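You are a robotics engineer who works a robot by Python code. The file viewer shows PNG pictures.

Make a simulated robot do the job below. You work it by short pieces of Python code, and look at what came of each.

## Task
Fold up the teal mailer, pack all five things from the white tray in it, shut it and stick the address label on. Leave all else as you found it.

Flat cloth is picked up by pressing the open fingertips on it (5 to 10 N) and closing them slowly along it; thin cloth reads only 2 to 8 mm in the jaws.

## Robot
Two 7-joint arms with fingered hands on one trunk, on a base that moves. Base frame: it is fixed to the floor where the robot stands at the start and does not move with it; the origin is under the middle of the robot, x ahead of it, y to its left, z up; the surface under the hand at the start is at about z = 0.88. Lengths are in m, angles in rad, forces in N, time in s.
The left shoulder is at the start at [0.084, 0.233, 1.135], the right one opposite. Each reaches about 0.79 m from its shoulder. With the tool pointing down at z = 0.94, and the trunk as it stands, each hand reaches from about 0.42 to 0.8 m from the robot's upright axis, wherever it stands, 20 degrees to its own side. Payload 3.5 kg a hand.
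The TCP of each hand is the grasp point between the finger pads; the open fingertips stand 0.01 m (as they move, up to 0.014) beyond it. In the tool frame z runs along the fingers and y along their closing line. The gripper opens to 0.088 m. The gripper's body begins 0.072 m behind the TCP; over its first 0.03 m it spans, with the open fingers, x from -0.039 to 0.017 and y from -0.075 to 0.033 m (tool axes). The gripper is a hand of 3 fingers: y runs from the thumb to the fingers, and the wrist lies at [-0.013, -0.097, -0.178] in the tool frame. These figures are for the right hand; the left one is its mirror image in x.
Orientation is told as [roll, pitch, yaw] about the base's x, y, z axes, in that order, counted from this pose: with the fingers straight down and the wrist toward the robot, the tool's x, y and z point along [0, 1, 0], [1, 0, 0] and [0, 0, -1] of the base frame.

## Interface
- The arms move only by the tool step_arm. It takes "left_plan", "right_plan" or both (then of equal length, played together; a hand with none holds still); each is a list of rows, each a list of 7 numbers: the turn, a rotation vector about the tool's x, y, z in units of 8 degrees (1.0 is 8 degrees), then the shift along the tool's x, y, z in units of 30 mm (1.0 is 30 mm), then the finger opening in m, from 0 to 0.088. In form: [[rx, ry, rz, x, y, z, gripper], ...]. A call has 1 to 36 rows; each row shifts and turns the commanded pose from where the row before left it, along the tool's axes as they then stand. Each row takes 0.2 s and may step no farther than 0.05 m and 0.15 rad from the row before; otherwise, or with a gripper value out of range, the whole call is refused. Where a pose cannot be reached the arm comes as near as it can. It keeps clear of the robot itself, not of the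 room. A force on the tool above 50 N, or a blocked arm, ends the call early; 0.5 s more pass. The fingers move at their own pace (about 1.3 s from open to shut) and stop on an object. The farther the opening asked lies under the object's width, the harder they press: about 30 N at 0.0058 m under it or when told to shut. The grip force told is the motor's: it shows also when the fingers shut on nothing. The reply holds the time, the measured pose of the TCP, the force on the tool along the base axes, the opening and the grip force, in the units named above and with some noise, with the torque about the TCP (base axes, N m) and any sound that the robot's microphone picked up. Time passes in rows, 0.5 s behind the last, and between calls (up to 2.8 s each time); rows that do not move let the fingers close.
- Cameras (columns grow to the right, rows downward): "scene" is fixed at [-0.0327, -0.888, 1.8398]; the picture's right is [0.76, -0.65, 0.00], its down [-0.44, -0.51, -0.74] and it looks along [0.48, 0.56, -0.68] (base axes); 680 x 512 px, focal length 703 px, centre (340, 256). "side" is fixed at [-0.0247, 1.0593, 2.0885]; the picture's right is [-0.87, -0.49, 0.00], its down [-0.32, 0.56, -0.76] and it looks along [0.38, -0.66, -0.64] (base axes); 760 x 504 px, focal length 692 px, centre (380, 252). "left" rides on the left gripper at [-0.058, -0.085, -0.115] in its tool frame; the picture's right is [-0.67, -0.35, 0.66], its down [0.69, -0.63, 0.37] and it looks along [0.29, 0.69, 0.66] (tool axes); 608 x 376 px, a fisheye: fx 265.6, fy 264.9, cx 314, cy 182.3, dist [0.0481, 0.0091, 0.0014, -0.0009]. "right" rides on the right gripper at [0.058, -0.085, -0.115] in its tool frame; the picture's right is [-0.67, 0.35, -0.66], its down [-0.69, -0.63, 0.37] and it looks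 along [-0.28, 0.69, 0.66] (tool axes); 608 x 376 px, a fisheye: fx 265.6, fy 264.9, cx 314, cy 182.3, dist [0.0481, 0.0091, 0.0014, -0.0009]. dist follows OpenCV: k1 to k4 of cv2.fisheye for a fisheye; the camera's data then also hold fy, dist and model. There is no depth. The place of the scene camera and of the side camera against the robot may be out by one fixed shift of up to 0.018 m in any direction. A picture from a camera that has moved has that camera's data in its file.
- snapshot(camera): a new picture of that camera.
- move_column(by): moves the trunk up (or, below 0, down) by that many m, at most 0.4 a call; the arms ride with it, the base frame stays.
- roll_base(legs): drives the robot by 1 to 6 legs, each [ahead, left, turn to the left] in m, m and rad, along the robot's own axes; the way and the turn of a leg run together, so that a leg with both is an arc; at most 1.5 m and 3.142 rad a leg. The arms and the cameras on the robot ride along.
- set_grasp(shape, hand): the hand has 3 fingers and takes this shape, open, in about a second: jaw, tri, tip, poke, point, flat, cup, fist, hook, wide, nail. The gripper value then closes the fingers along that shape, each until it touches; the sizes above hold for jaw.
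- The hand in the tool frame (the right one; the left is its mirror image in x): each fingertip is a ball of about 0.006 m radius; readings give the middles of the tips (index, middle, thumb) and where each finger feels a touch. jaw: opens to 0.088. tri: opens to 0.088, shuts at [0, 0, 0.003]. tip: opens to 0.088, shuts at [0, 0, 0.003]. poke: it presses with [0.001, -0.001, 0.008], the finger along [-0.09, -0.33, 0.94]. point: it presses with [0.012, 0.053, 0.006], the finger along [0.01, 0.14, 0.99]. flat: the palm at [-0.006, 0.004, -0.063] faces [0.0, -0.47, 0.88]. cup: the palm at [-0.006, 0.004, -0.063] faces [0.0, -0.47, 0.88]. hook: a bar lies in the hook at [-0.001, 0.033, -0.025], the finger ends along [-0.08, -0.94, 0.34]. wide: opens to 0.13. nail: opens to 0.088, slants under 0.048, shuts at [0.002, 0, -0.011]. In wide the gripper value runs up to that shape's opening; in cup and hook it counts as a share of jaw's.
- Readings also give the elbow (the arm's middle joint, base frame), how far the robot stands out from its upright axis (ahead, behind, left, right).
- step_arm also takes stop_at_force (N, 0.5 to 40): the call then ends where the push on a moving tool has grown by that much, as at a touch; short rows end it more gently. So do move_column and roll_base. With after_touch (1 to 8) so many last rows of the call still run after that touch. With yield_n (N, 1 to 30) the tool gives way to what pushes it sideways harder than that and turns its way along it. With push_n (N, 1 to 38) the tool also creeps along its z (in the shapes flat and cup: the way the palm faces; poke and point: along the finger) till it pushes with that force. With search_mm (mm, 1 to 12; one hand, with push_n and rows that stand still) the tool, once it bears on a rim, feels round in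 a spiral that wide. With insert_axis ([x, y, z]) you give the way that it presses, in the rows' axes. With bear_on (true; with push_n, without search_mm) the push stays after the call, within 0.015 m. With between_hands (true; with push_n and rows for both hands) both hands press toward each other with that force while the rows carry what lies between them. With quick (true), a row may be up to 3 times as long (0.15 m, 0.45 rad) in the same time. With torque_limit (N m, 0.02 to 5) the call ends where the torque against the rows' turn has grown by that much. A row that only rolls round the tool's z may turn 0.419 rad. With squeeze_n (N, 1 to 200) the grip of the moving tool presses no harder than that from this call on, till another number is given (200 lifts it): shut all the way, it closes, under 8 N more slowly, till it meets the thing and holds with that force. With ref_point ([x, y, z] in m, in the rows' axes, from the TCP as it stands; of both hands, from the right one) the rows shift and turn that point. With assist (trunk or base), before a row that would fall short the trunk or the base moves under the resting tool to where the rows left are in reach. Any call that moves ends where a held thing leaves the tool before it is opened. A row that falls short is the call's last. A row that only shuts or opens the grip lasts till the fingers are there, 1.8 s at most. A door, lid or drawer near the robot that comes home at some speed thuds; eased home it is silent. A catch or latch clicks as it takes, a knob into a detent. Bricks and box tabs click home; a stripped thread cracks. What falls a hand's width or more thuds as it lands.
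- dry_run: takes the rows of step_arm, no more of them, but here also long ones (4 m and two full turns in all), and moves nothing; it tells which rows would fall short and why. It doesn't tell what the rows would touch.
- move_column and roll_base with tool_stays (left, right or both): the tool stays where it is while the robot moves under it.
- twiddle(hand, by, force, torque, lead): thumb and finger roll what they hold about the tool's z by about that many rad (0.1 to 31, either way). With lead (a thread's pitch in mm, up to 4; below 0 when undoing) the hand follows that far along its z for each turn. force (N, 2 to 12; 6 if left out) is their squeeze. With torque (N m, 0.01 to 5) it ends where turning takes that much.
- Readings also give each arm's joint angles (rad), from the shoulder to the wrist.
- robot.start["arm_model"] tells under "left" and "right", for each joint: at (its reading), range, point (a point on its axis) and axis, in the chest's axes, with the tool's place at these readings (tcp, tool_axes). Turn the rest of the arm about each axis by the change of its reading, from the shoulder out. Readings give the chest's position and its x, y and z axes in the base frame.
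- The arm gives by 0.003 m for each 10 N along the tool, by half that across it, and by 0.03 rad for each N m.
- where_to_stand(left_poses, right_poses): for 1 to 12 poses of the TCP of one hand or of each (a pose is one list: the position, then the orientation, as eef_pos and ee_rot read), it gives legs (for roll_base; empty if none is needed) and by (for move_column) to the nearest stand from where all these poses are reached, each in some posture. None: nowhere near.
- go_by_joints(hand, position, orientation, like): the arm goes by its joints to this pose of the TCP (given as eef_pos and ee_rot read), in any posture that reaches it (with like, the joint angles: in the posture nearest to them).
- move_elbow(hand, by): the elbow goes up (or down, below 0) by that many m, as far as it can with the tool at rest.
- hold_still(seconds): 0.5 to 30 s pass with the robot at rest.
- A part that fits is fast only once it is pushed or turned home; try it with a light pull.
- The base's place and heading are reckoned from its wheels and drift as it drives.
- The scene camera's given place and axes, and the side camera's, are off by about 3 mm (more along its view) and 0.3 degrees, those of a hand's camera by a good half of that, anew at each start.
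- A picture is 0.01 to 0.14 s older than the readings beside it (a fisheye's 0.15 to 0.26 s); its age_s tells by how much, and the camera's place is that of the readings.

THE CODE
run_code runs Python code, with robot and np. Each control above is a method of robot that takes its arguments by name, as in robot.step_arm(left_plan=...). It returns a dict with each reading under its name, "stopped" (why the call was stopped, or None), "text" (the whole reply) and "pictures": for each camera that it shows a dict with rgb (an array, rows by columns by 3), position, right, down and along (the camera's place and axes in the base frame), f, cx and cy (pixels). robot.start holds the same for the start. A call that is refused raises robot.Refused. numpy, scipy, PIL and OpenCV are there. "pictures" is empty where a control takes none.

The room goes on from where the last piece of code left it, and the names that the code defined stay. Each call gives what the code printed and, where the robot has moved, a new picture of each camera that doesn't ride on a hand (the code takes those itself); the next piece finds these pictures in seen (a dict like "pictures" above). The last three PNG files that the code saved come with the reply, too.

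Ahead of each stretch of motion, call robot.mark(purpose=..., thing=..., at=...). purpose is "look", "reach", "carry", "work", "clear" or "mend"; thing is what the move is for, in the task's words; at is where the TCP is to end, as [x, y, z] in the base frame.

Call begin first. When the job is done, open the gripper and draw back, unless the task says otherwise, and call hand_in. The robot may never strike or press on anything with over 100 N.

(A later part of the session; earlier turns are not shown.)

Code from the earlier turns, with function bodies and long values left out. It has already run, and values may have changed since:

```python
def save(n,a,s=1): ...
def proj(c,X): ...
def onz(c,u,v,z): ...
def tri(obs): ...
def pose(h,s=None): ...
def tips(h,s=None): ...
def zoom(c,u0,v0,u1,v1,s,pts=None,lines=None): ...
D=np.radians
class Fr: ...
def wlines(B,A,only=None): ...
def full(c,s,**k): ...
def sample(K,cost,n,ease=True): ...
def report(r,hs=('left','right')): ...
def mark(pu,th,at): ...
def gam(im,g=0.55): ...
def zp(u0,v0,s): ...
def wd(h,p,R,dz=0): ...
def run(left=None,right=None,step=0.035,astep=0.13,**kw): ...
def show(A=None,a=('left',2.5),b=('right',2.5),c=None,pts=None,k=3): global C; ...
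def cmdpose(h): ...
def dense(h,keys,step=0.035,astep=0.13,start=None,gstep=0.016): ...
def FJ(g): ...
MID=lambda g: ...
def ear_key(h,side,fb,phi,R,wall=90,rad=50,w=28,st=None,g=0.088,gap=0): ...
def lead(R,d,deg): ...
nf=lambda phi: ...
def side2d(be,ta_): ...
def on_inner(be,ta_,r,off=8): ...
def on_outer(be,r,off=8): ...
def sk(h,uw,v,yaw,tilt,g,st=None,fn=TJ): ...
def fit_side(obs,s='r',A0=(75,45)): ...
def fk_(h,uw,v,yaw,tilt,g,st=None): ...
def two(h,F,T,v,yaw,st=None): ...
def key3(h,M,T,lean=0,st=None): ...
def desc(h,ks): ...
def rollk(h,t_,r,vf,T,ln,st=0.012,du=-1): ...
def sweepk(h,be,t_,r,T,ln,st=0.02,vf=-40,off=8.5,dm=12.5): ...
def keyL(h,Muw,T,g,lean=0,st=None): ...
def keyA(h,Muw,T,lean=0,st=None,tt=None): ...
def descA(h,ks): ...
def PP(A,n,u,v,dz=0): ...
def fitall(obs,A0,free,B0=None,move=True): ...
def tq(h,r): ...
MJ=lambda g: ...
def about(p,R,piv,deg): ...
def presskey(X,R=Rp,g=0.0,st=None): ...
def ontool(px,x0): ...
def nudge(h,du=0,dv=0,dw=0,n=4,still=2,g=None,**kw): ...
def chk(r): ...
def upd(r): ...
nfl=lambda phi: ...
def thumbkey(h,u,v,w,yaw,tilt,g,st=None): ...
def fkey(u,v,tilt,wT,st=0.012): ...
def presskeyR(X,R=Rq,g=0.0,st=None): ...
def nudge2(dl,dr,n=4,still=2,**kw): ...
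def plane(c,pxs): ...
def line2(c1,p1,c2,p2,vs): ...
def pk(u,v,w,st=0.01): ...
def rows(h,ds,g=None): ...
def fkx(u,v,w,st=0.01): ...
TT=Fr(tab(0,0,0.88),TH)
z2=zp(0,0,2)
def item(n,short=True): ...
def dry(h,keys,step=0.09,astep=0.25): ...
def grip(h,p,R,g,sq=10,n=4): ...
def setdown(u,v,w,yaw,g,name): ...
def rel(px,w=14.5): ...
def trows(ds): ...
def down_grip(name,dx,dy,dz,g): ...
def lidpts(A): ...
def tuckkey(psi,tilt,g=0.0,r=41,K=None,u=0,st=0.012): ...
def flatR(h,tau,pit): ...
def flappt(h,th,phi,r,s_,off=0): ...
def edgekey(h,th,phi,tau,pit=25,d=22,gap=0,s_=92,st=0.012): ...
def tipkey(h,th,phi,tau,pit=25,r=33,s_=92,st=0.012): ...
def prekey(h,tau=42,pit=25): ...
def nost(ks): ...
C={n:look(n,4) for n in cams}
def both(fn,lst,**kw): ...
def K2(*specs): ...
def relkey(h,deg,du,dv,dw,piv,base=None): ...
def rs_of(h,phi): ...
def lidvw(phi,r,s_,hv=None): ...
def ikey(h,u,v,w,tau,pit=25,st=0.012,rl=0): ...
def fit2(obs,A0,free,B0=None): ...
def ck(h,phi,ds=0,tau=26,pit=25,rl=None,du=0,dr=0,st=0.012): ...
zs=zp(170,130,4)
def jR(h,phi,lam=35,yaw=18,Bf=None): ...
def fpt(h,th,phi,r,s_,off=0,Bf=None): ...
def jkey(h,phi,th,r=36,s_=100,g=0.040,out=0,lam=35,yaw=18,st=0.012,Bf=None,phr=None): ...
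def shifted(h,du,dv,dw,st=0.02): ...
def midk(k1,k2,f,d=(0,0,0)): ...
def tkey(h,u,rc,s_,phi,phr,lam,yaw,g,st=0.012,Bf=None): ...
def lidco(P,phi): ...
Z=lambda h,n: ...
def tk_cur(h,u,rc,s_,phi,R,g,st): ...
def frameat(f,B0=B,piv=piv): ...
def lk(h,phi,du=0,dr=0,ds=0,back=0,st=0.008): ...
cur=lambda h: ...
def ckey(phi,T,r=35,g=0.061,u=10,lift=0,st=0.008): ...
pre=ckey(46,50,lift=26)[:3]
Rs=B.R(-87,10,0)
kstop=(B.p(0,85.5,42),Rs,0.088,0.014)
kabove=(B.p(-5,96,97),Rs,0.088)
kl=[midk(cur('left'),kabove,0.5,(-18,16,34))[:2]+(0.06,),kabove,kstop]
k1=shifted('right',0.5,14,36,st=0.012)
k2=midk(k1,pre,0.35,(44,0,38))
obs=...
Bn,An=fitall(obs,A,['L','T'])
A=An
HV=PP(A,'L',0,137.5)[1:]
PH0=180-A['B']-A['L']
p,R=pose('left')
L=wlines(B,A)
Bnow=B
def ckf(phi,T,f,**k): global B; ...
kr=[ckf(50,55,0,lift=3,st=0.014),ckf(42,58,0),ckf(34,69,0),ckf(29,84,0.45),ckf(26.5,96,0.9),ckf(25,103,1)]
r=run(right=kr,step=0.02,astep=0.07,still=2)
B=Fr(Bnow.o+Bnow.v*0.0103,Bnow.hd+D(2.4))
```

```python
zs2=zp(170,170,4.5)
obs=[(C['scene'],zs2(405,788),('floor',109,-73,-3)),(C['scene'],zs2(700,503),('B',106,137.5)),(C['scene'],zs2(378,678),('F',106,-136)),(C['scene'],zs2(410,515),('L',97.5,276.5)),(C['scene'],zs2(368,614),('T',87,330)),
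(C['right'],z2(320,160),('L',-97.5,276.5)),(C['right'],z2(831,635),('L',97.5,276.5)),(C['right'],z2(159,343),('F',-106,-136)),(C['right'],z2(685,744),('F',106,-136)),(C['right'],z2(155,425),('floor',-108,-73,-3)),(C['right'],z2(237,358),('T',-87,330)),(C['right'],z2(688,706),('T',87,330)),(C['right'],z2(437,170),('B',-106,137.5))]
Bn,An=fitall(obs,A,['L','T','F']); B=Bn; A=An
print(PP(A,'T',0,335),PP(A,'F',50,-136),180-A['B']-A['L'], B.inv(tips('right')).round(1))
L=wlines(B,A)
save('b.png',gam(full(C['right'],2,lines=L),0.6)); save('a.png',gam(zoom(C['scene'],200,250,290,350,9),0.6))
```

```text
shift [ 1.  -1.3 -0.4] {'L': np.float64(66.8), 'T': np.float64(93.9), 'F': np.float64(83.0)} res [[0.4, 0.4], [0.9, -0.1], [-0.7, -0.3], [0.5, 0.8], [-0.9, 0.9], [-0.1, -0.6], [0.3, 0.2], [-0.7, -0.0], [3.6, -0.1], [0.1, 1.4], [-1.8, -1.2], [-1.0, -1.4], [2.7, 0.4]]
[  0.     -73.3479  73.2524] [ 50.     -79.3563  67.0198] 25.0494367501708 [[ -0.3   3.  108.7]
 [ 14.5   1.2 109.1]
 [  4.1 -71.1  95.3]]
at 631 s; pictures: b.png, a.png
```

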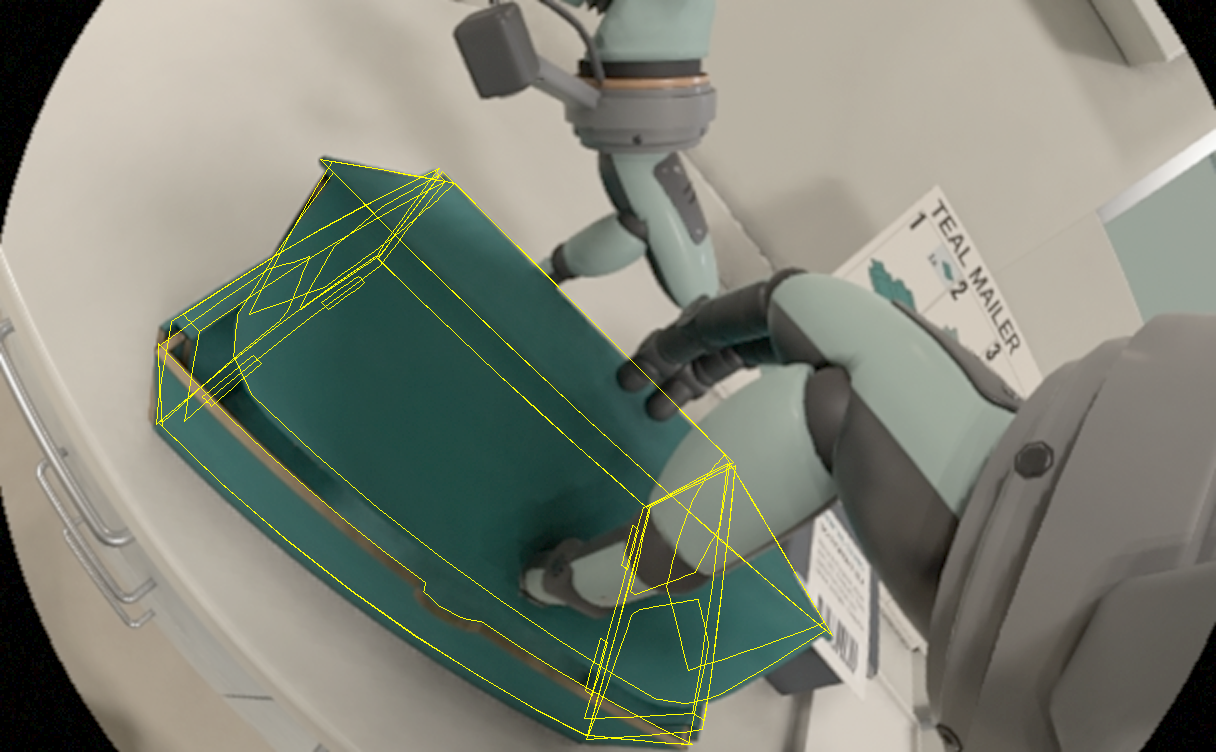

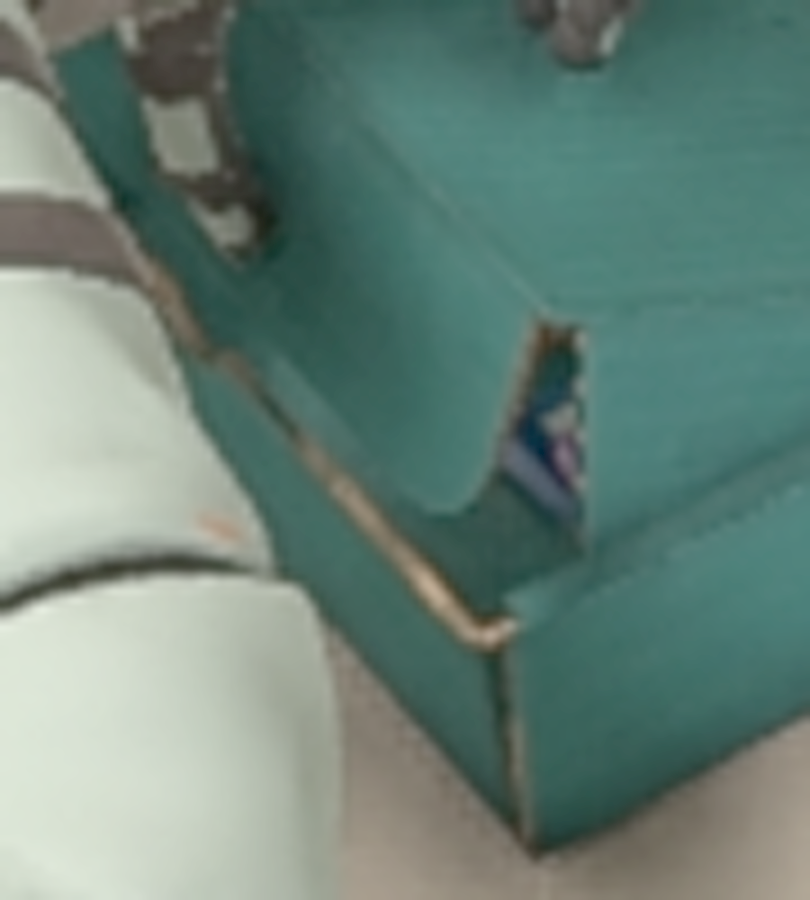

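```python
kr=[ckey(24.5,107,u=4,st=0.006),ckey(21,107,u=4,st=0.006),ckey(17.5,105,u=4,st=0.006)]
print([B.inv(k[0]+k[1]@np.array([0,-0.0367,0.002])).round(1) for k in kr],B.inv(cmdpose('right')[0]),B.inv(kr[0][0]))
mark('work','tuck flap of the teal mailer',kr[-1][0])
r=run(right=kr,step=0.02,astep=0.07,still=2); print(tq('left',r),tq('right',r))
A['L']=180-A['B']-17.5; A['T']=99
show(A,a=('right',2),b=('scene',200,250,290,350,9),c=None)
```

```text
[array([  4. , -64.8,  92.9]), array([  4. , -66. ,  84.4]), array([  4. , -67.9,  76.1])] [  4.2674 -34.0329 104.3365] [  4.     -29.2551 102.1736]
right tcp [  5.4 -34.5  91.5] yaw 0.2 tilt 18.6 roll 0.4 F [ 0.4 -2.9  1.2] g 0.0602 0.1 tips [[0.6, 2.2, 100.2], [15.2, 1.8, 99.9], [5.3, -68.4, 77.1]]
  | left_mean force: [4.34, 0.51, 0.48]
  | left_touch: [[-0.0117, 0.0423, -0.0169], -, [-0.0073, -0.0423, -0.0319]]
  | right_mean force: [-3.37, -0.26, 1.84]
  | right_touch: [-, -, [0.0004, -0.0319, 0.005]]
  | right joints allow a turn about the tool's z of: [1.047, -1.222]
(array([-0.9,  4.3,  0.5]), array([-0.12,  0.03, -0.15])) (array([ 0.6, -3.3,  1.8]), array([-0.13, -0.02,  0.02]))
at 635 s; pictures: scene, side, a.png, b.png
```

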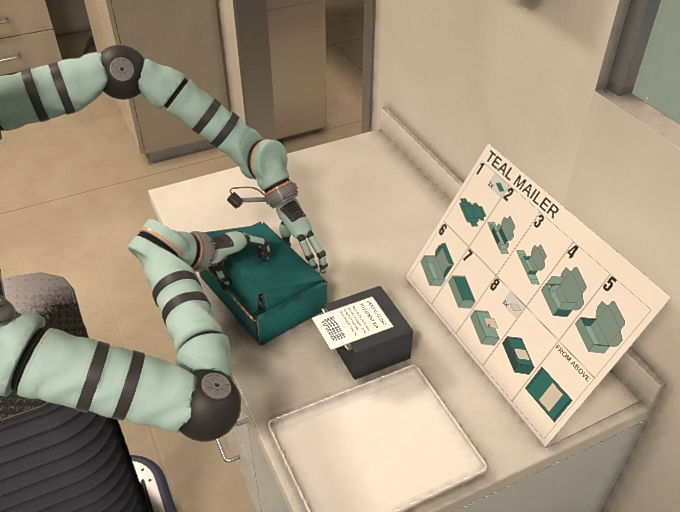

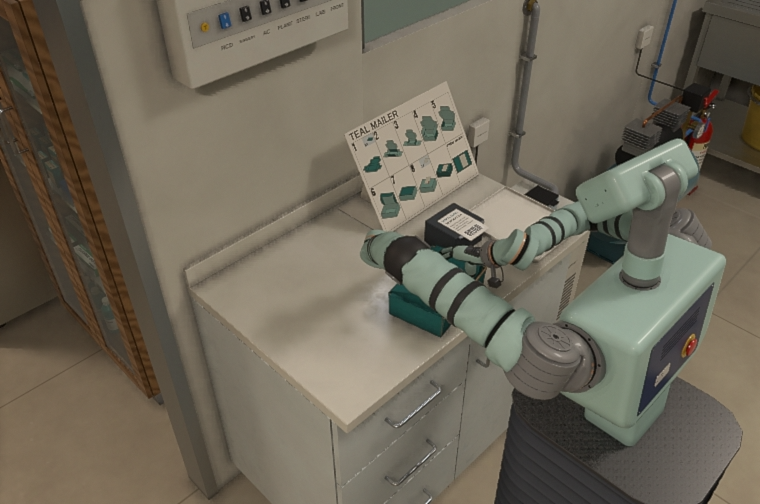

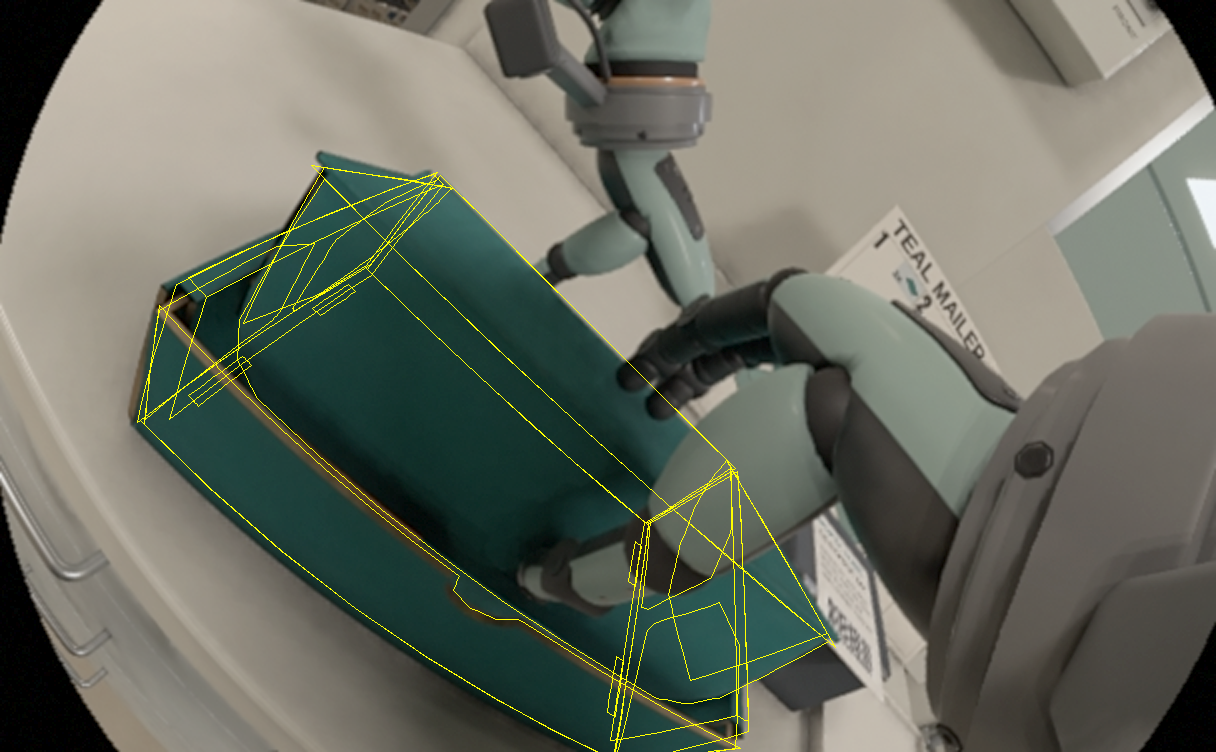

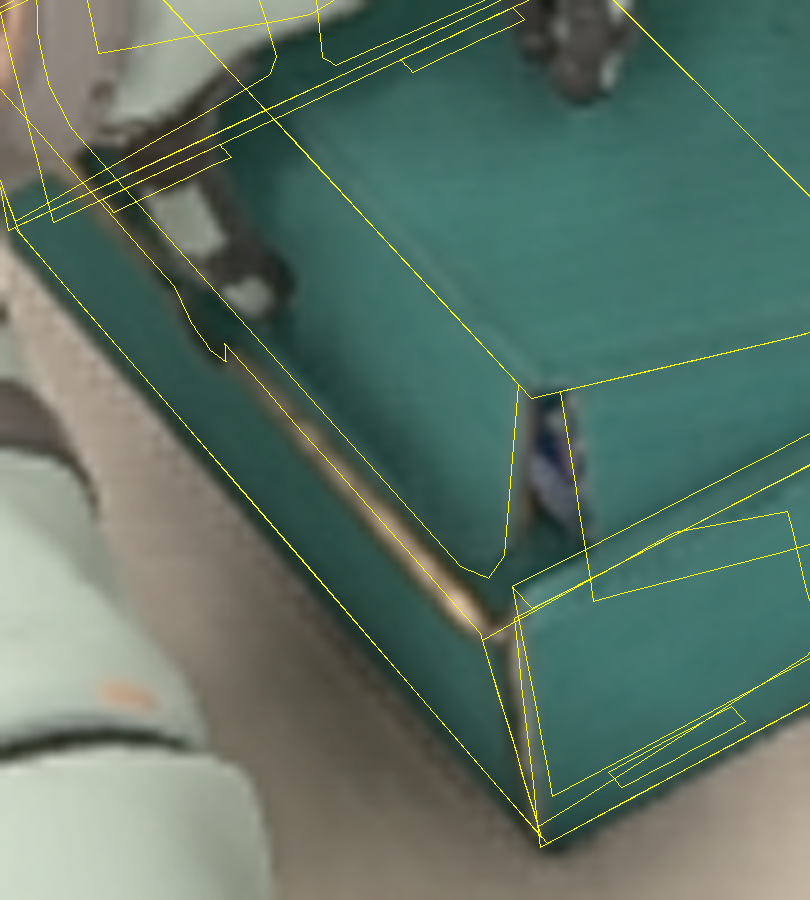

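```python
def fkey(v,w,tilt,g,u=5,st=0.008):
    R=B.R(0,tilt); return (B.p(u,v,w)-R@np.array([0,g/2+0.0062,0.002]),R,g,st)
kr=[fkey(0,94,9,0.076,st=0.006),fkey(-4,86,-3,0.088,st=0.008),fkey(-6,80,-5,0.088,st=0.005)]
mark('work','lid of the teal mailer',fkey(-6,72,-5,0.088)[0])
r=run(right=kr,step=0.02,astep=0.07,still=0); print(tq('left',r),tq('right',r))
if not r['stopped']:
    r=upd(robot.step_arm(right_plan=rows('right',[(0,0,-2)]*6)+Z('right',2),stop_at_force=8)); report(r,['right']); print(tq('left',r),tq('right',r))
A['L']=180-A['B']; A['T']=82
show(A,a=('right',2),b=('scene',170,200,350,370,5.5),c=None)
```

```text
right tcp [  4.8 -54.4  87. ] yaw -0.2 tilt -4.2 roll -0.1 F [-1.   1.6  3.8] g 0.0792 0.0 tips [[-0.2, -4.7, 81.3], [13.5, -1.1, 81.0], [3.9, -103.9, 90.7]]
  | left_touch: [-, -, [-0.0107, -0.0424, -0.0329]]
  | right_touch: [-, [-0.0084, 0.0562, 0.0081], -]
  | right joints allow a turn about the tool's z of: [0.698, -2.618]
(array([0. , 0.6, 0.3]), array([-0.02, -0.02, -0.04])) (array([-1. ,  1.6,  3.8]), array([ 0.23, -0.01,  0.04]))
STOPPED: stopped in row 7 (right hand): the force on the tool changed by as much as was asked; the commanded pose now lies on the row's line, as far along as the tool got
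right tcp [  4.8 -54.3  77.8] yaw -0.3 tilt -3.6 roll -0.1 F [-0.1 -1.4  3.6] g 0.0789 0.1 tips [[-0.1, -4.5, 72.6], [13.9, -6.8, 70.9], [3.8, -103.8, 80.9]]
  | right_touch: [-, [-0.0074, 0.0497, 0.0105], -]
  | right joints allow a turn about the tool's z of: [0.698, -2.618]
  | stopped in row 7 (right hand): the force on the tool changed by as much as was asked; the commanded pose now lies on the row's line, as far along as the tool got
(array([-0.2,  0.3,  0. ]), array([ 0.03, -0.02, -0.02])) (array([-0.1, -1.4,  3.6]), array([ 0.14, -0.04,  0.02]))
at 641 s; pictures: scene, side, a.png, b.png
```

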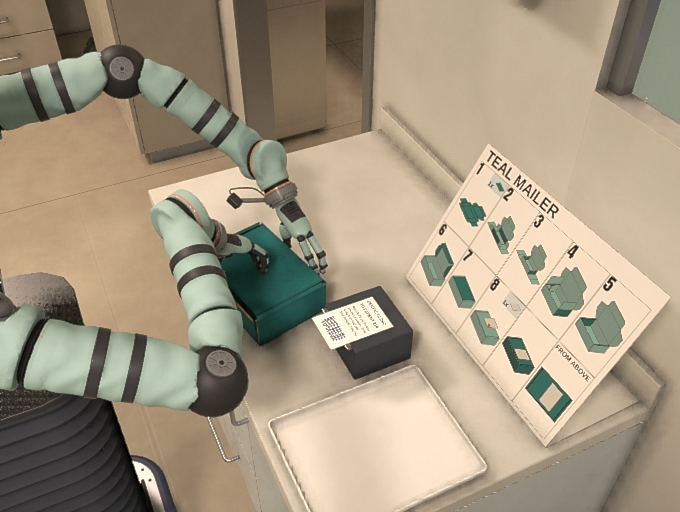

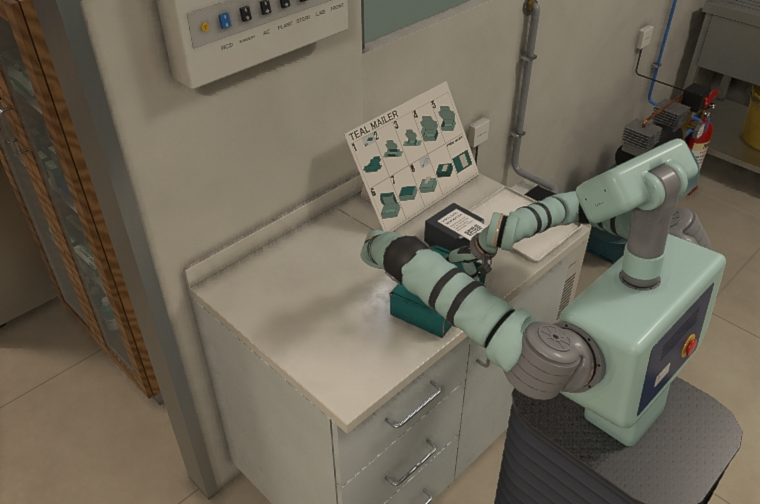

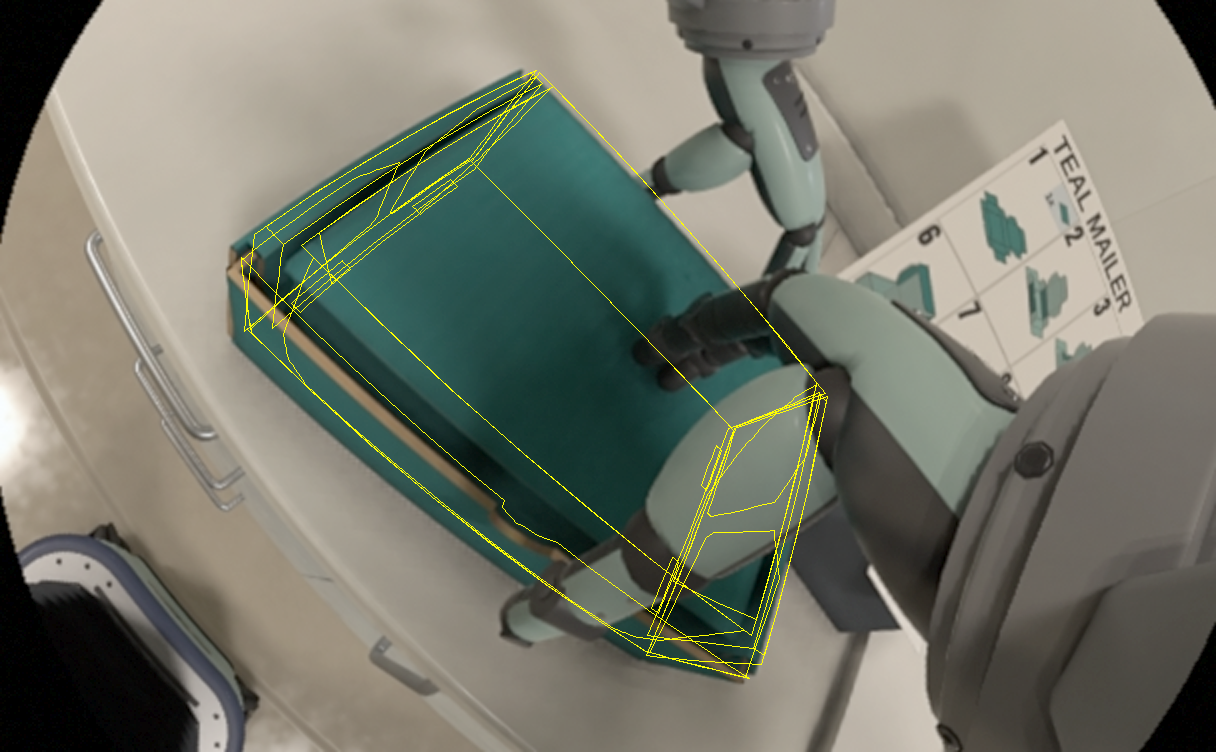

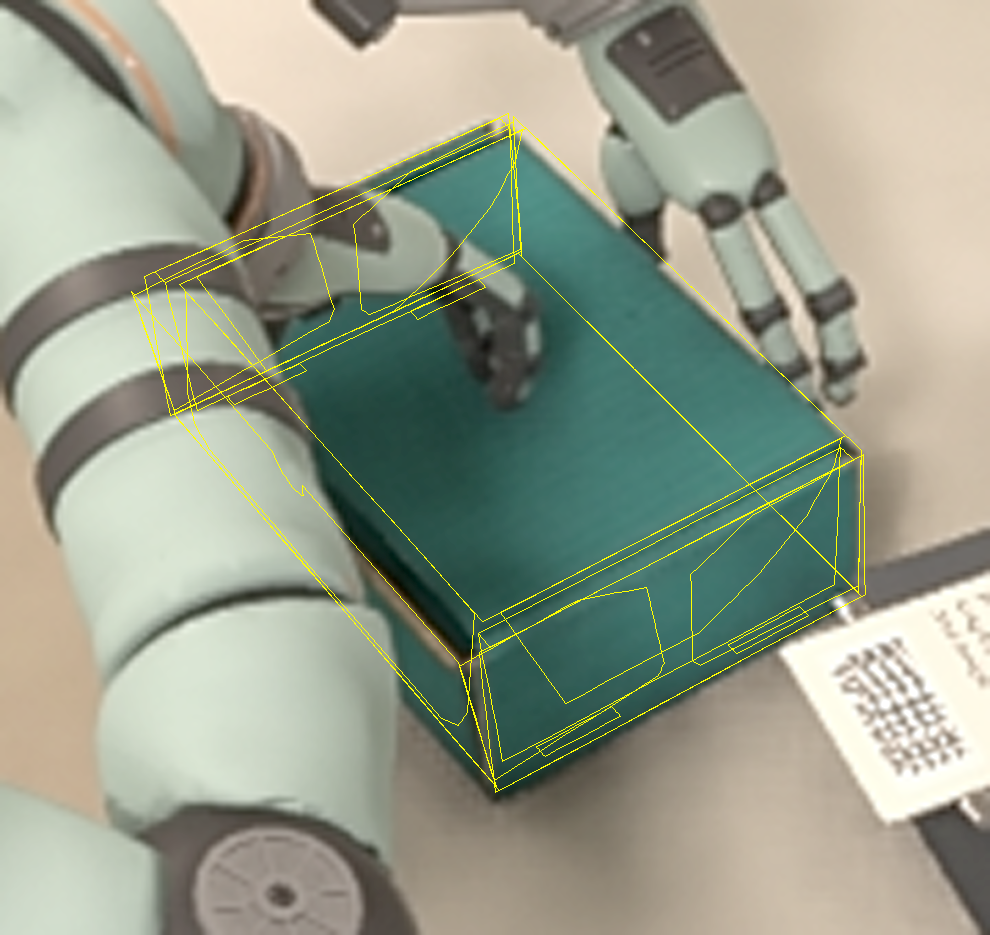

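```python
k=shifted('right',0,0,10,st=0.006); k2=shifted('right',8,-6,45,st=0.02)
mark('clear','lid of the teal mailer',k2[0])
r=run(right=[k,k2],still=3)
show(A,a=('right',2),b=('scene',170,200,430,390,4.5),c=('left',2))
```

```text
right tcp [ 11.9 -60.1 123.6] yaw -0.4 tilt -4.0 roll -0.1 F [0.  0.6 0.2] g 0.079 0.1 tips [[7.1, -10.3, 118.1], [22.3, -11.0, 117.5], [10.8, -109.5, 127.0]]
  | left_mean force: [-0.06, 0.35, -0.17]
  | right_mean force: [0.17, 0.15, 0.35]
  | right joints allow a turn about the tool's z of: [0.698, -2.443]
at 645 s; pictures: scene, side, a.png, b.png, c.png
```

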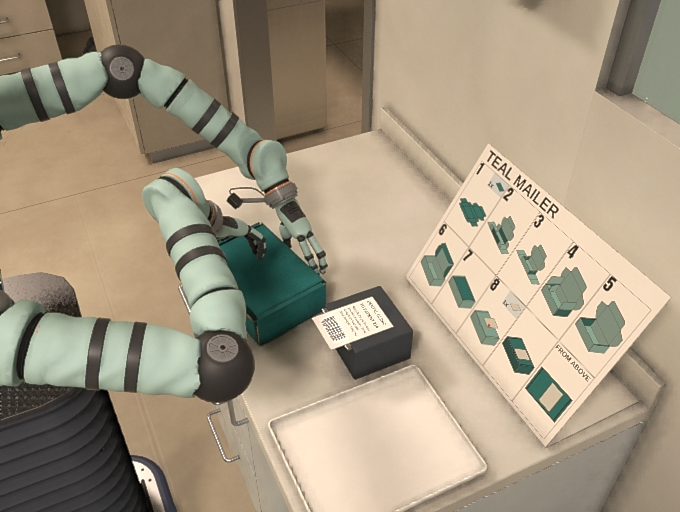

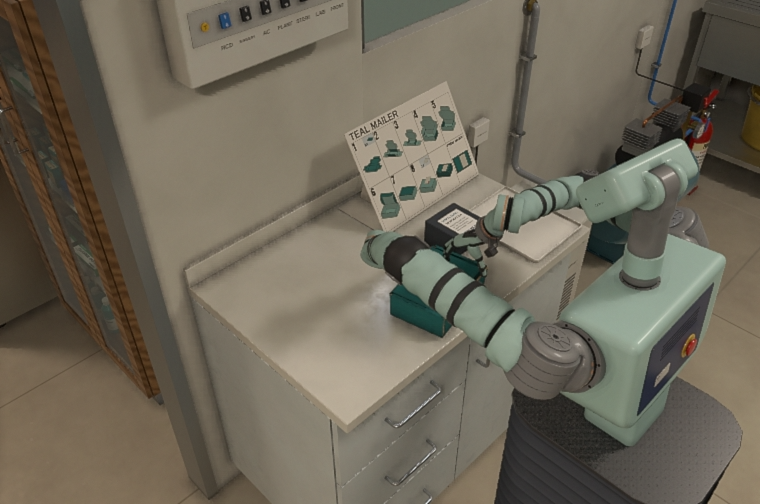

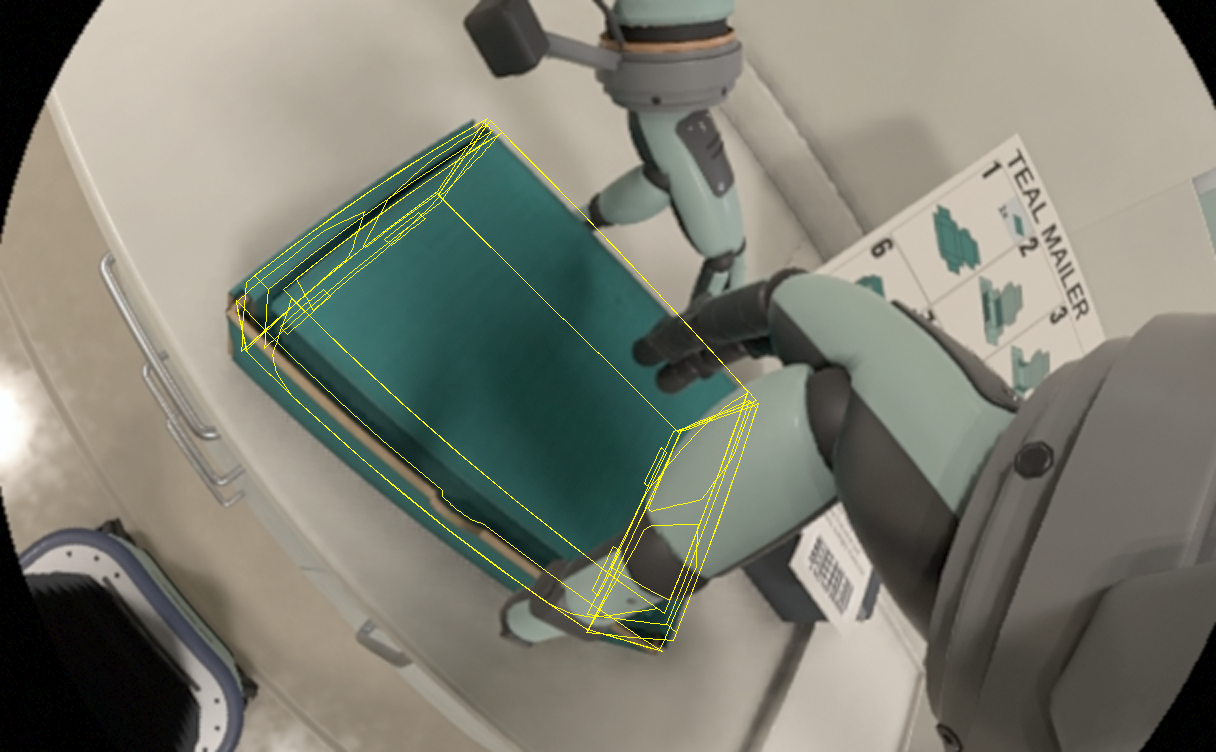

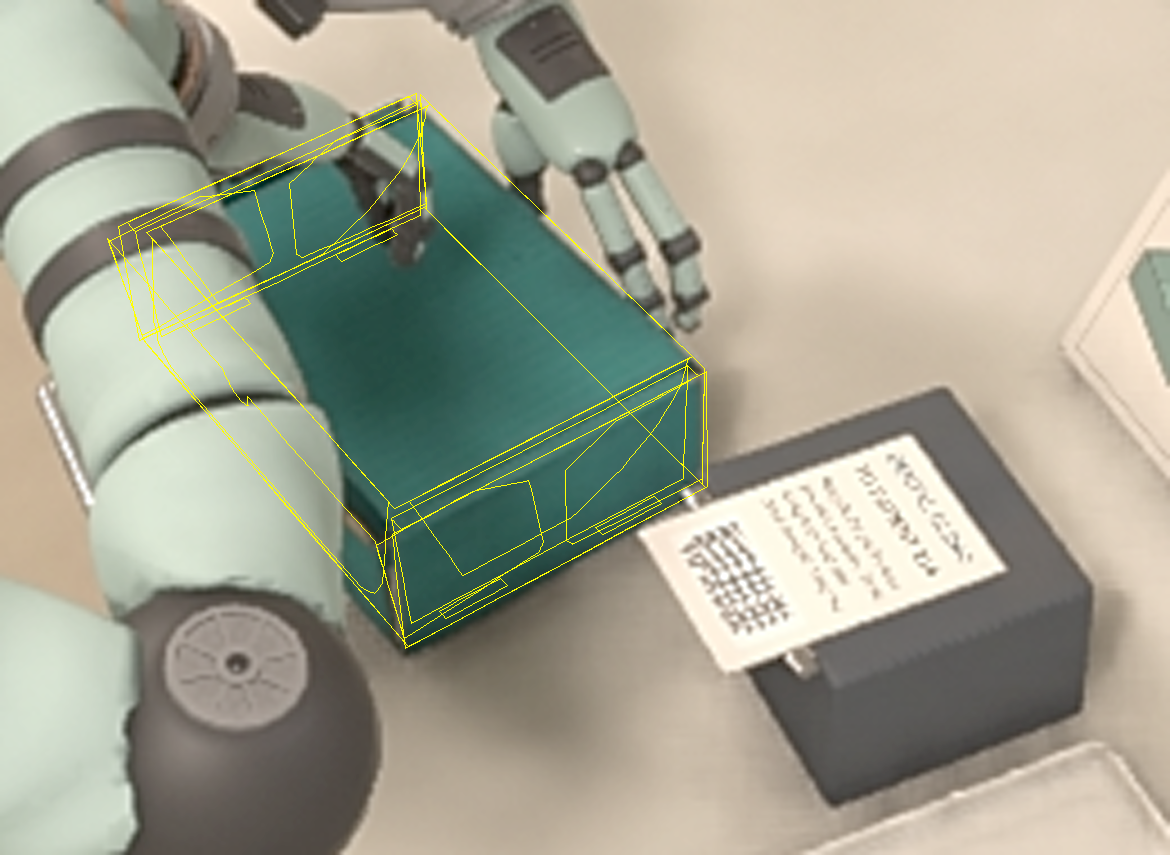

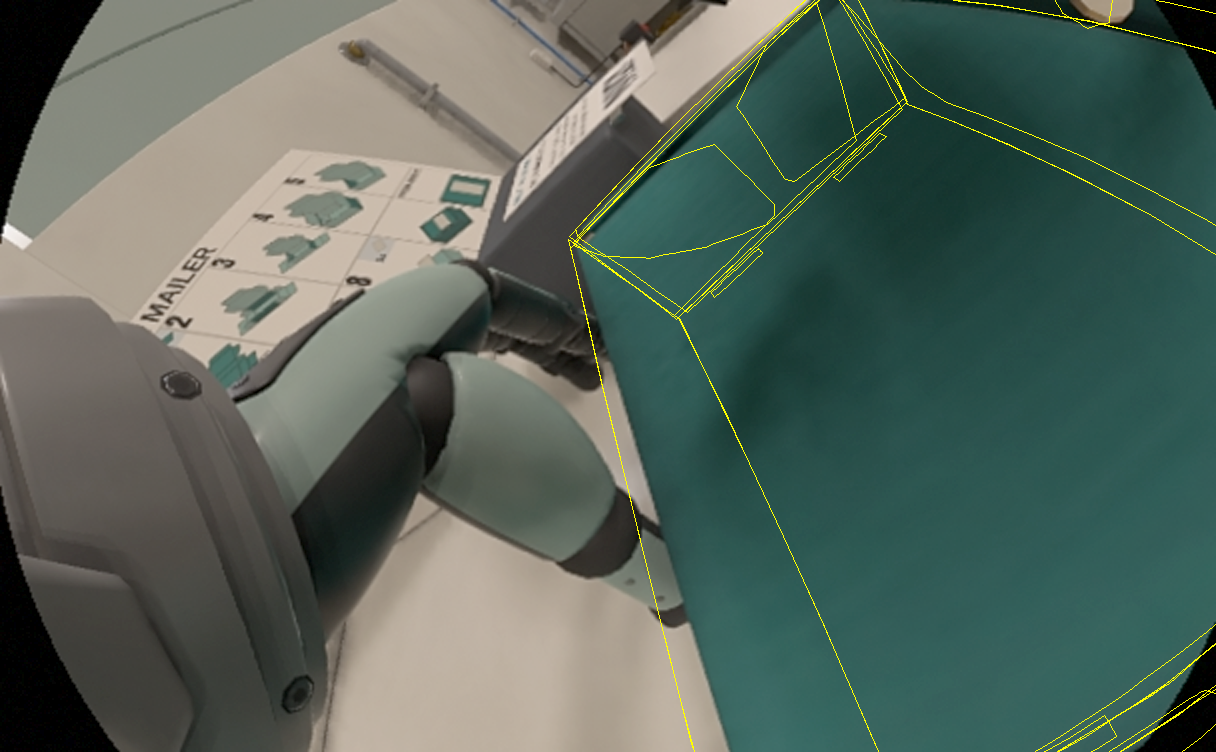

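```python
zs3=zp(170,200,4.5); zd=zp(350,160,5)
LO={'fl':[(C['scene'],*zs3(638,532)),(C['side'],*zd(608,405)),(C['left'],*z2(654,68)),(C['right'],*z2(791,563))],
'fr':[(C['scene'],*zs3(728,672)),(C['side'],*zd(692,338)),(C['left'],*z2(645,42)),(C['right'],*z2(843,636))],
'br':[(C['scene'],*zs3(1007,568)),(C['side'],*zd(528,243)),(C['left'],*z2(517,170))],
'bl':[(C['scene'],*zs3(908,433)),(C['side'],*zd(441,308)),(C['left'],*z2(505,221))]}
LP={}
for k,o in LO.items():
    X=tri(o); X=X[0] if isinstance(X,tuple) else X; LP[k]=X; print(k,TT.inv(X).round(1),[(proj(c,X)-[u,v]).round(1).tolist() for c,u,v in o])
print([round(np.linalg.norm(LP[a]-LP[b])*1000,1) for a,b in (('fl','fr'),('bl','br'),('fl','bl'),('fr','br'))])
save('a.png',gam(zoom(C['left'],225,10,350,140,8),0.7)); save('b.png',gam(zoom(C['right'],350,235,470,335,8),0.7)); save('c.png',gam(zoom(C['scene'],300,275,425,385,8),0.7))
```

```text
fl [571.  149.7  75.5] [[-0.7, 0.0], [-0.7, 0.5], [-0.4, 1.2], [2.2, 1.9]]
fr [645.3 152.3  73.4] [[-0.7, 0.0], [-0.3, 1.4], [-1.8, 1.9], [3.0, 2.0]]
br [647.5 267.7  76.1] [[0.8, 0.1], [-0.3, 0.8], [-0.7, -1.4]]
bl [571.4 264.1  76.5] [[-0.1, 0.9], [-0.5, 0.3], [-1.3, -1.0]]
[np.float64(74.3), np.float64(76.2), np.float64(114.4), np.float64(115.5)]
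at 645 s; pictures: a.png, b.png, c.png
```

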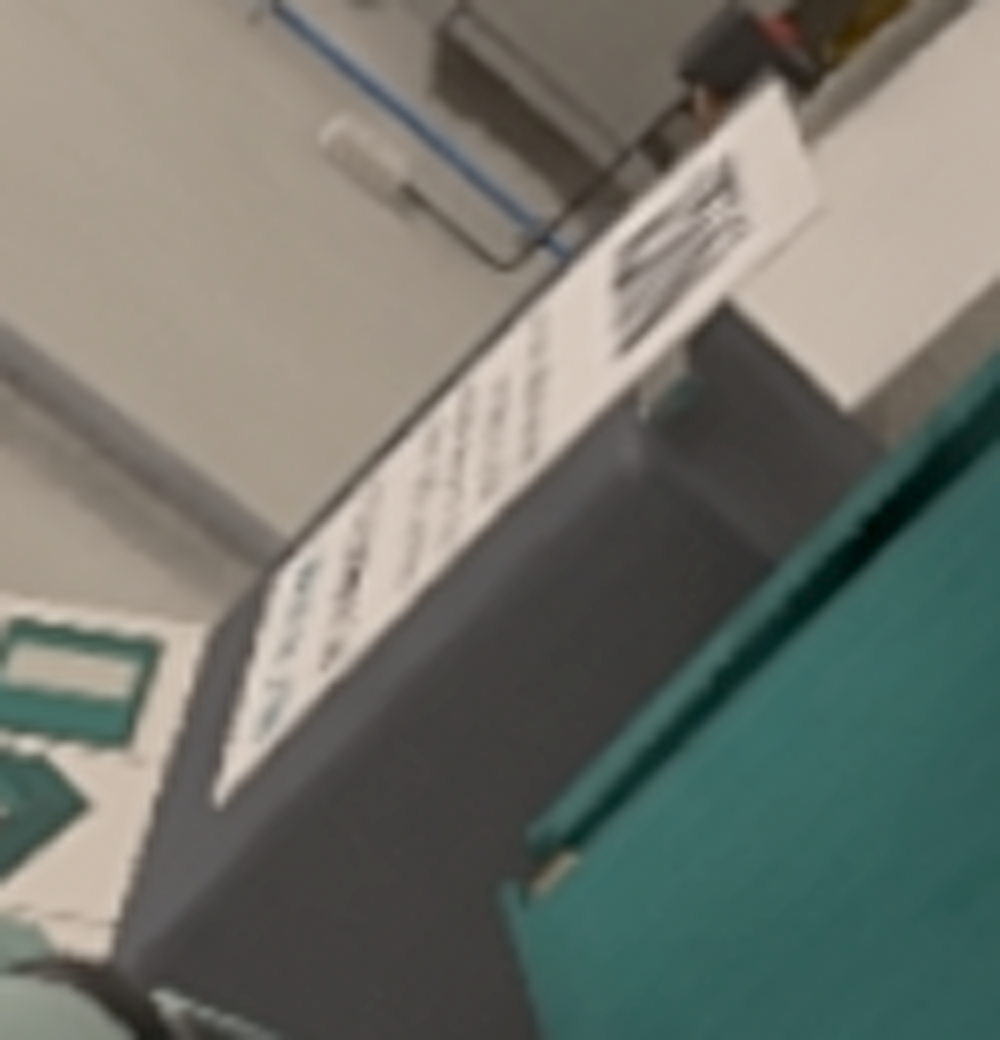

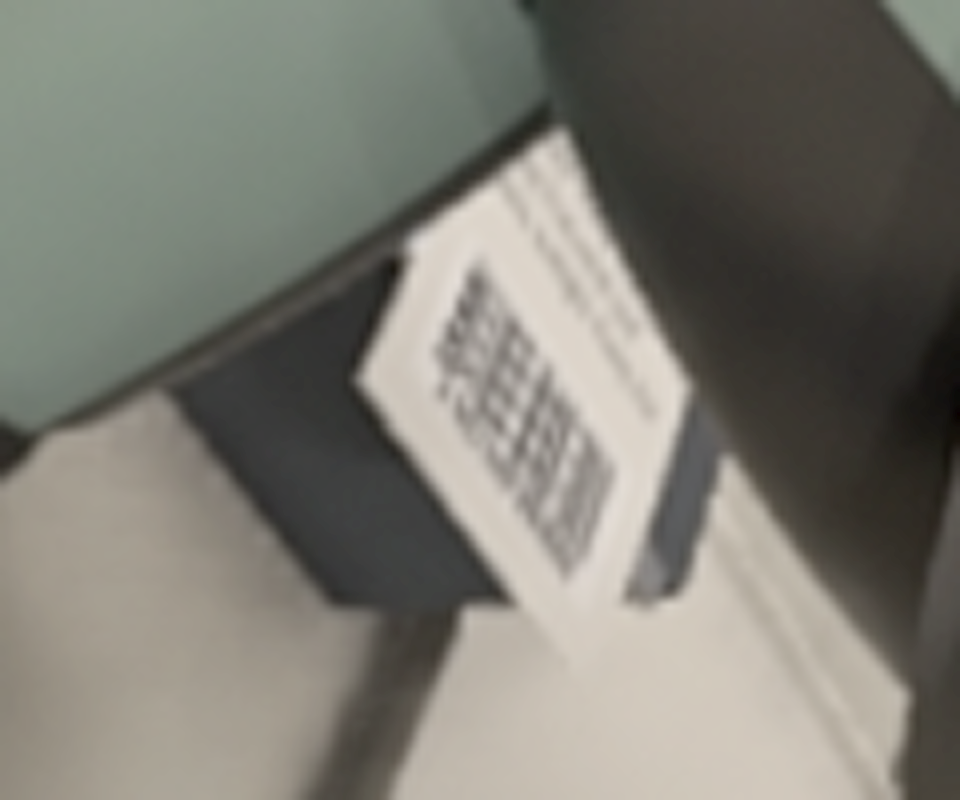

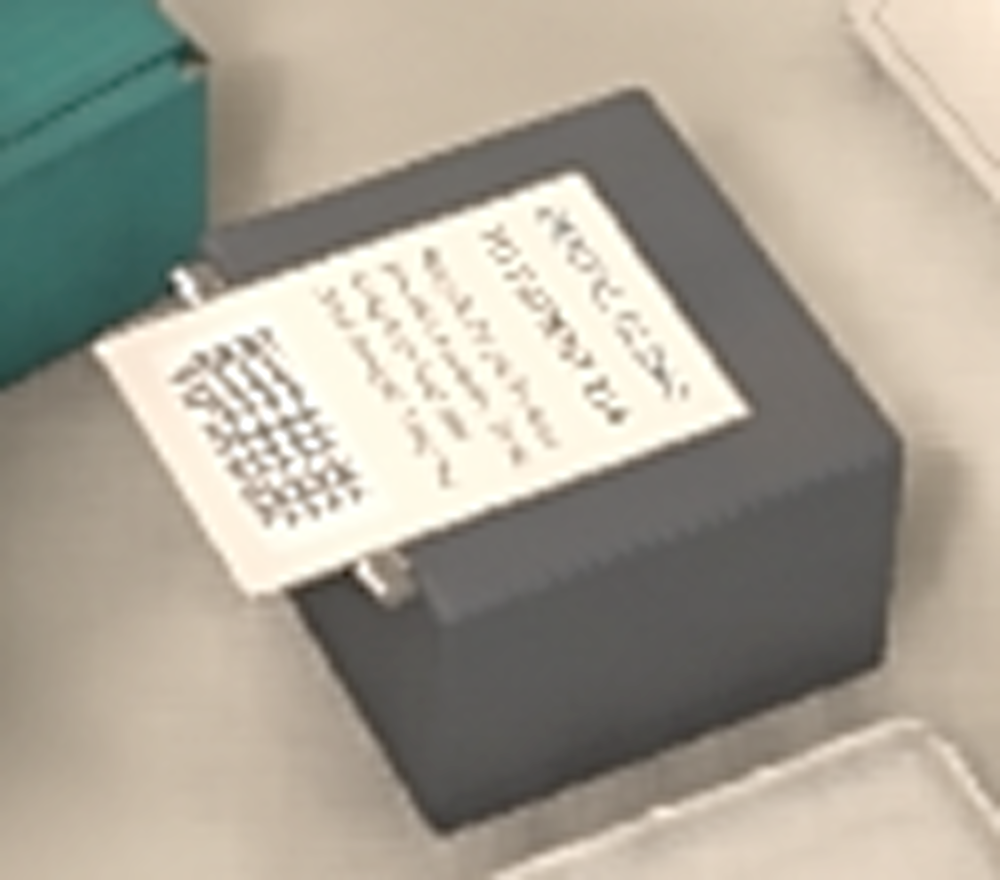

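```python
obs=[(C['scene'],zs3(407,655),('floor',109,-73,-3)),(C['scene'],zs3(698,372),('B',106,137.5)),(C['scene'],zs3(378,543),('F',106,-136)),(C['scene'],zs3(389,513),('L',97.5,276.5)),(C['scene'],zs3(703,489),('floor',109,73,-3)),(C['scene'],zs3(407,97),('B',-106,137.5)),
(C['right'],z2(229,312),('F',-106,-136)),(C['right'],z2(655,650),('F',106,-136)),(C['right'],z2(279,302),('L',-97.5,276.5)),(C['right'],z2(480,126),('B',-106,137.5)),(C['right'],z2(231,360),('floor',-108,-73,-3)),
(C['left'],zp(225,10,8)(545,880),('B',104,137.5))]
Bn,An=fitall(obs,A,['L','F','B']); B=Bn; A=An; print(TT.inv(B.o),np.degrees(B.hd-TT.hd),180-A['B']-A['L'],PP(A,'L',0,137.5),PP(A,'L',0,276.5))
zc=zp(300,275,8); print('bar',TT.inv(onz(C['scene'],*zc(385,598),0.88+0.071)),TT.inv(onz(C['scene'],*zc(172,275),0.88+0.073)))
LA=0.7; PINB=163
kpin=lambda db=0,dw=0,g=0.0,tilt=68,st=0.012:(TT.p(608.3,PINB+db,75.3+dw)-TT.R(LA,tilt)@np.array([0,0,0.003]),TT.R(LA,tilt),g,st)
kplace=lambda v,w,tilt=68,g=0.0:(B.p(0,v,w)-B.R(0,tilt)@np.array([0,0,0.003]),B.R(0,tilt),g)
pre=kpin(-42,8,0.03)[:3]; k1=midk(cur('right'),pre,0.5,(0,-45,35))
kr=[k1,pre,kpin(g=0.03),kpin(-25,55),kplace(-45,130),kplace(-43,84),kplace(-75,90,g=0.03)]
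print(dry('right',kr),[round(float(wd('right',k[0],k[1])),3) for k in kr])
K,cost=dense('right',kr[:2],0.035,0.13)
for p,R,g in [q[:3] for q in sample(K,cost,10)]:
    print('  ',[B.inv(p+R@np.array(v)).round(0).tolist() for v in ([0,-g/2-.006,.002],[.005,g/2+.006,.002],[.0615,-.094,-.123],[-.013,-.097,-.178])],TT.inv(p+R@np.array([.0615,-.094,-.123])).round(0))
```

```text
shift [-0.2 -3.2  0.7] {'L': np.float64(90.3), 'F': np.float64(83.4), 'B': np.float64(89.5)} res [[-0.7, 0.7], [-0.6, -0.5], [-1.1, 0.3], [-0.4, -0.1], [0.2, 0.8], [-0.2, 0.3], [-0.4, -1.5], [3.5, 2.1], [-3.8, -0.6], [0.7, -1.6], [2.0, 0.8], [-5.7, -1.8]]
[407.2868 116.0683   0.    ] 12.056237236135322 0.187884661582018 [ 0.     72.0846 68.9974] [  0.     -66.9147  69.4532]
bar [655.941  177.7562  71.    ] [557.6324 174.8616  73.    ]
right hand would fall short: row 3 (row 3: joint 4 at its end (1 is at the shoulder); short by 0.015 m and 0.105 rad; another posture of the arm reaches the last pose; with assist the robot looks for a place from which the rows ar [0.216, 0.353, 0.387, 0.332, 0.323, 0.357, 0.334]
   [[20.0, -111.0, 123.0], [18.0, -11.0, 123.0], [-43.0, -153.0, 248.0], [30.0, -158.0, 303.0]] [397. -43. 248.]
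   [[40.0, -118.0, 120.0], [40.0, -19.0, 134.0], [-26.0, -176.0, 236.0], [47.0, -190.0, 292.0]] [418. -62. 236.]
   [[60.0, -125.0, 116.0], [61.0, -28.0, 144.0], [-9.0, -197.0, 223.0], [63.0, -220.0, 277.0]] [440. -78. 223.]
   [[80.0, -130.0, 113.0], [82.0, -39.0, 154.0], [8.0, -215.0, 208.0], [79.0, -247.0, 259.0]] [460. -93. 208.]
   [[101.0, -135.0, 111.0], [103.0, -50.0, 164.0], [26.0, -231.0, 192.0], [95.0, -270.0, 239.0]] [ 481. -104.  192.]
   [[121.0, -113.0, 97.0], [124.0, -46.0, 153.0], [43.0, -223.0, 159.0], [111.0, -270.0, 201.0]] [496. -93. 159.]
   [[143.0, -93.0, 86.0], [144.0, -43.0, 141.0], [61.0, -213.0, 126.0], [128.0, -266.0, 162.0]] [512. -79. 126.]
   [[164.0, -73.0, 76.0], [164.0, -38.0, 127.0], [79.0, -200.0, 92.0], [144.0, -259.0, 122.0]] [527. -63.  92.]
   [[185.0, -55.0, 68.0], [184.0, -33.0, 111.0], [98.0, -183.0, 60.0], [161.0, -247.0, 81.0]] [541. -43.  60.]
   [[196.0, -46.0, 64.0], [194.0, -29.0, 103.0], [107.0, -174.0, 43.0], [170.0, -240.0, 61.0]] [549. -32.  43.]
at 647 s; pictures: scene, side
```

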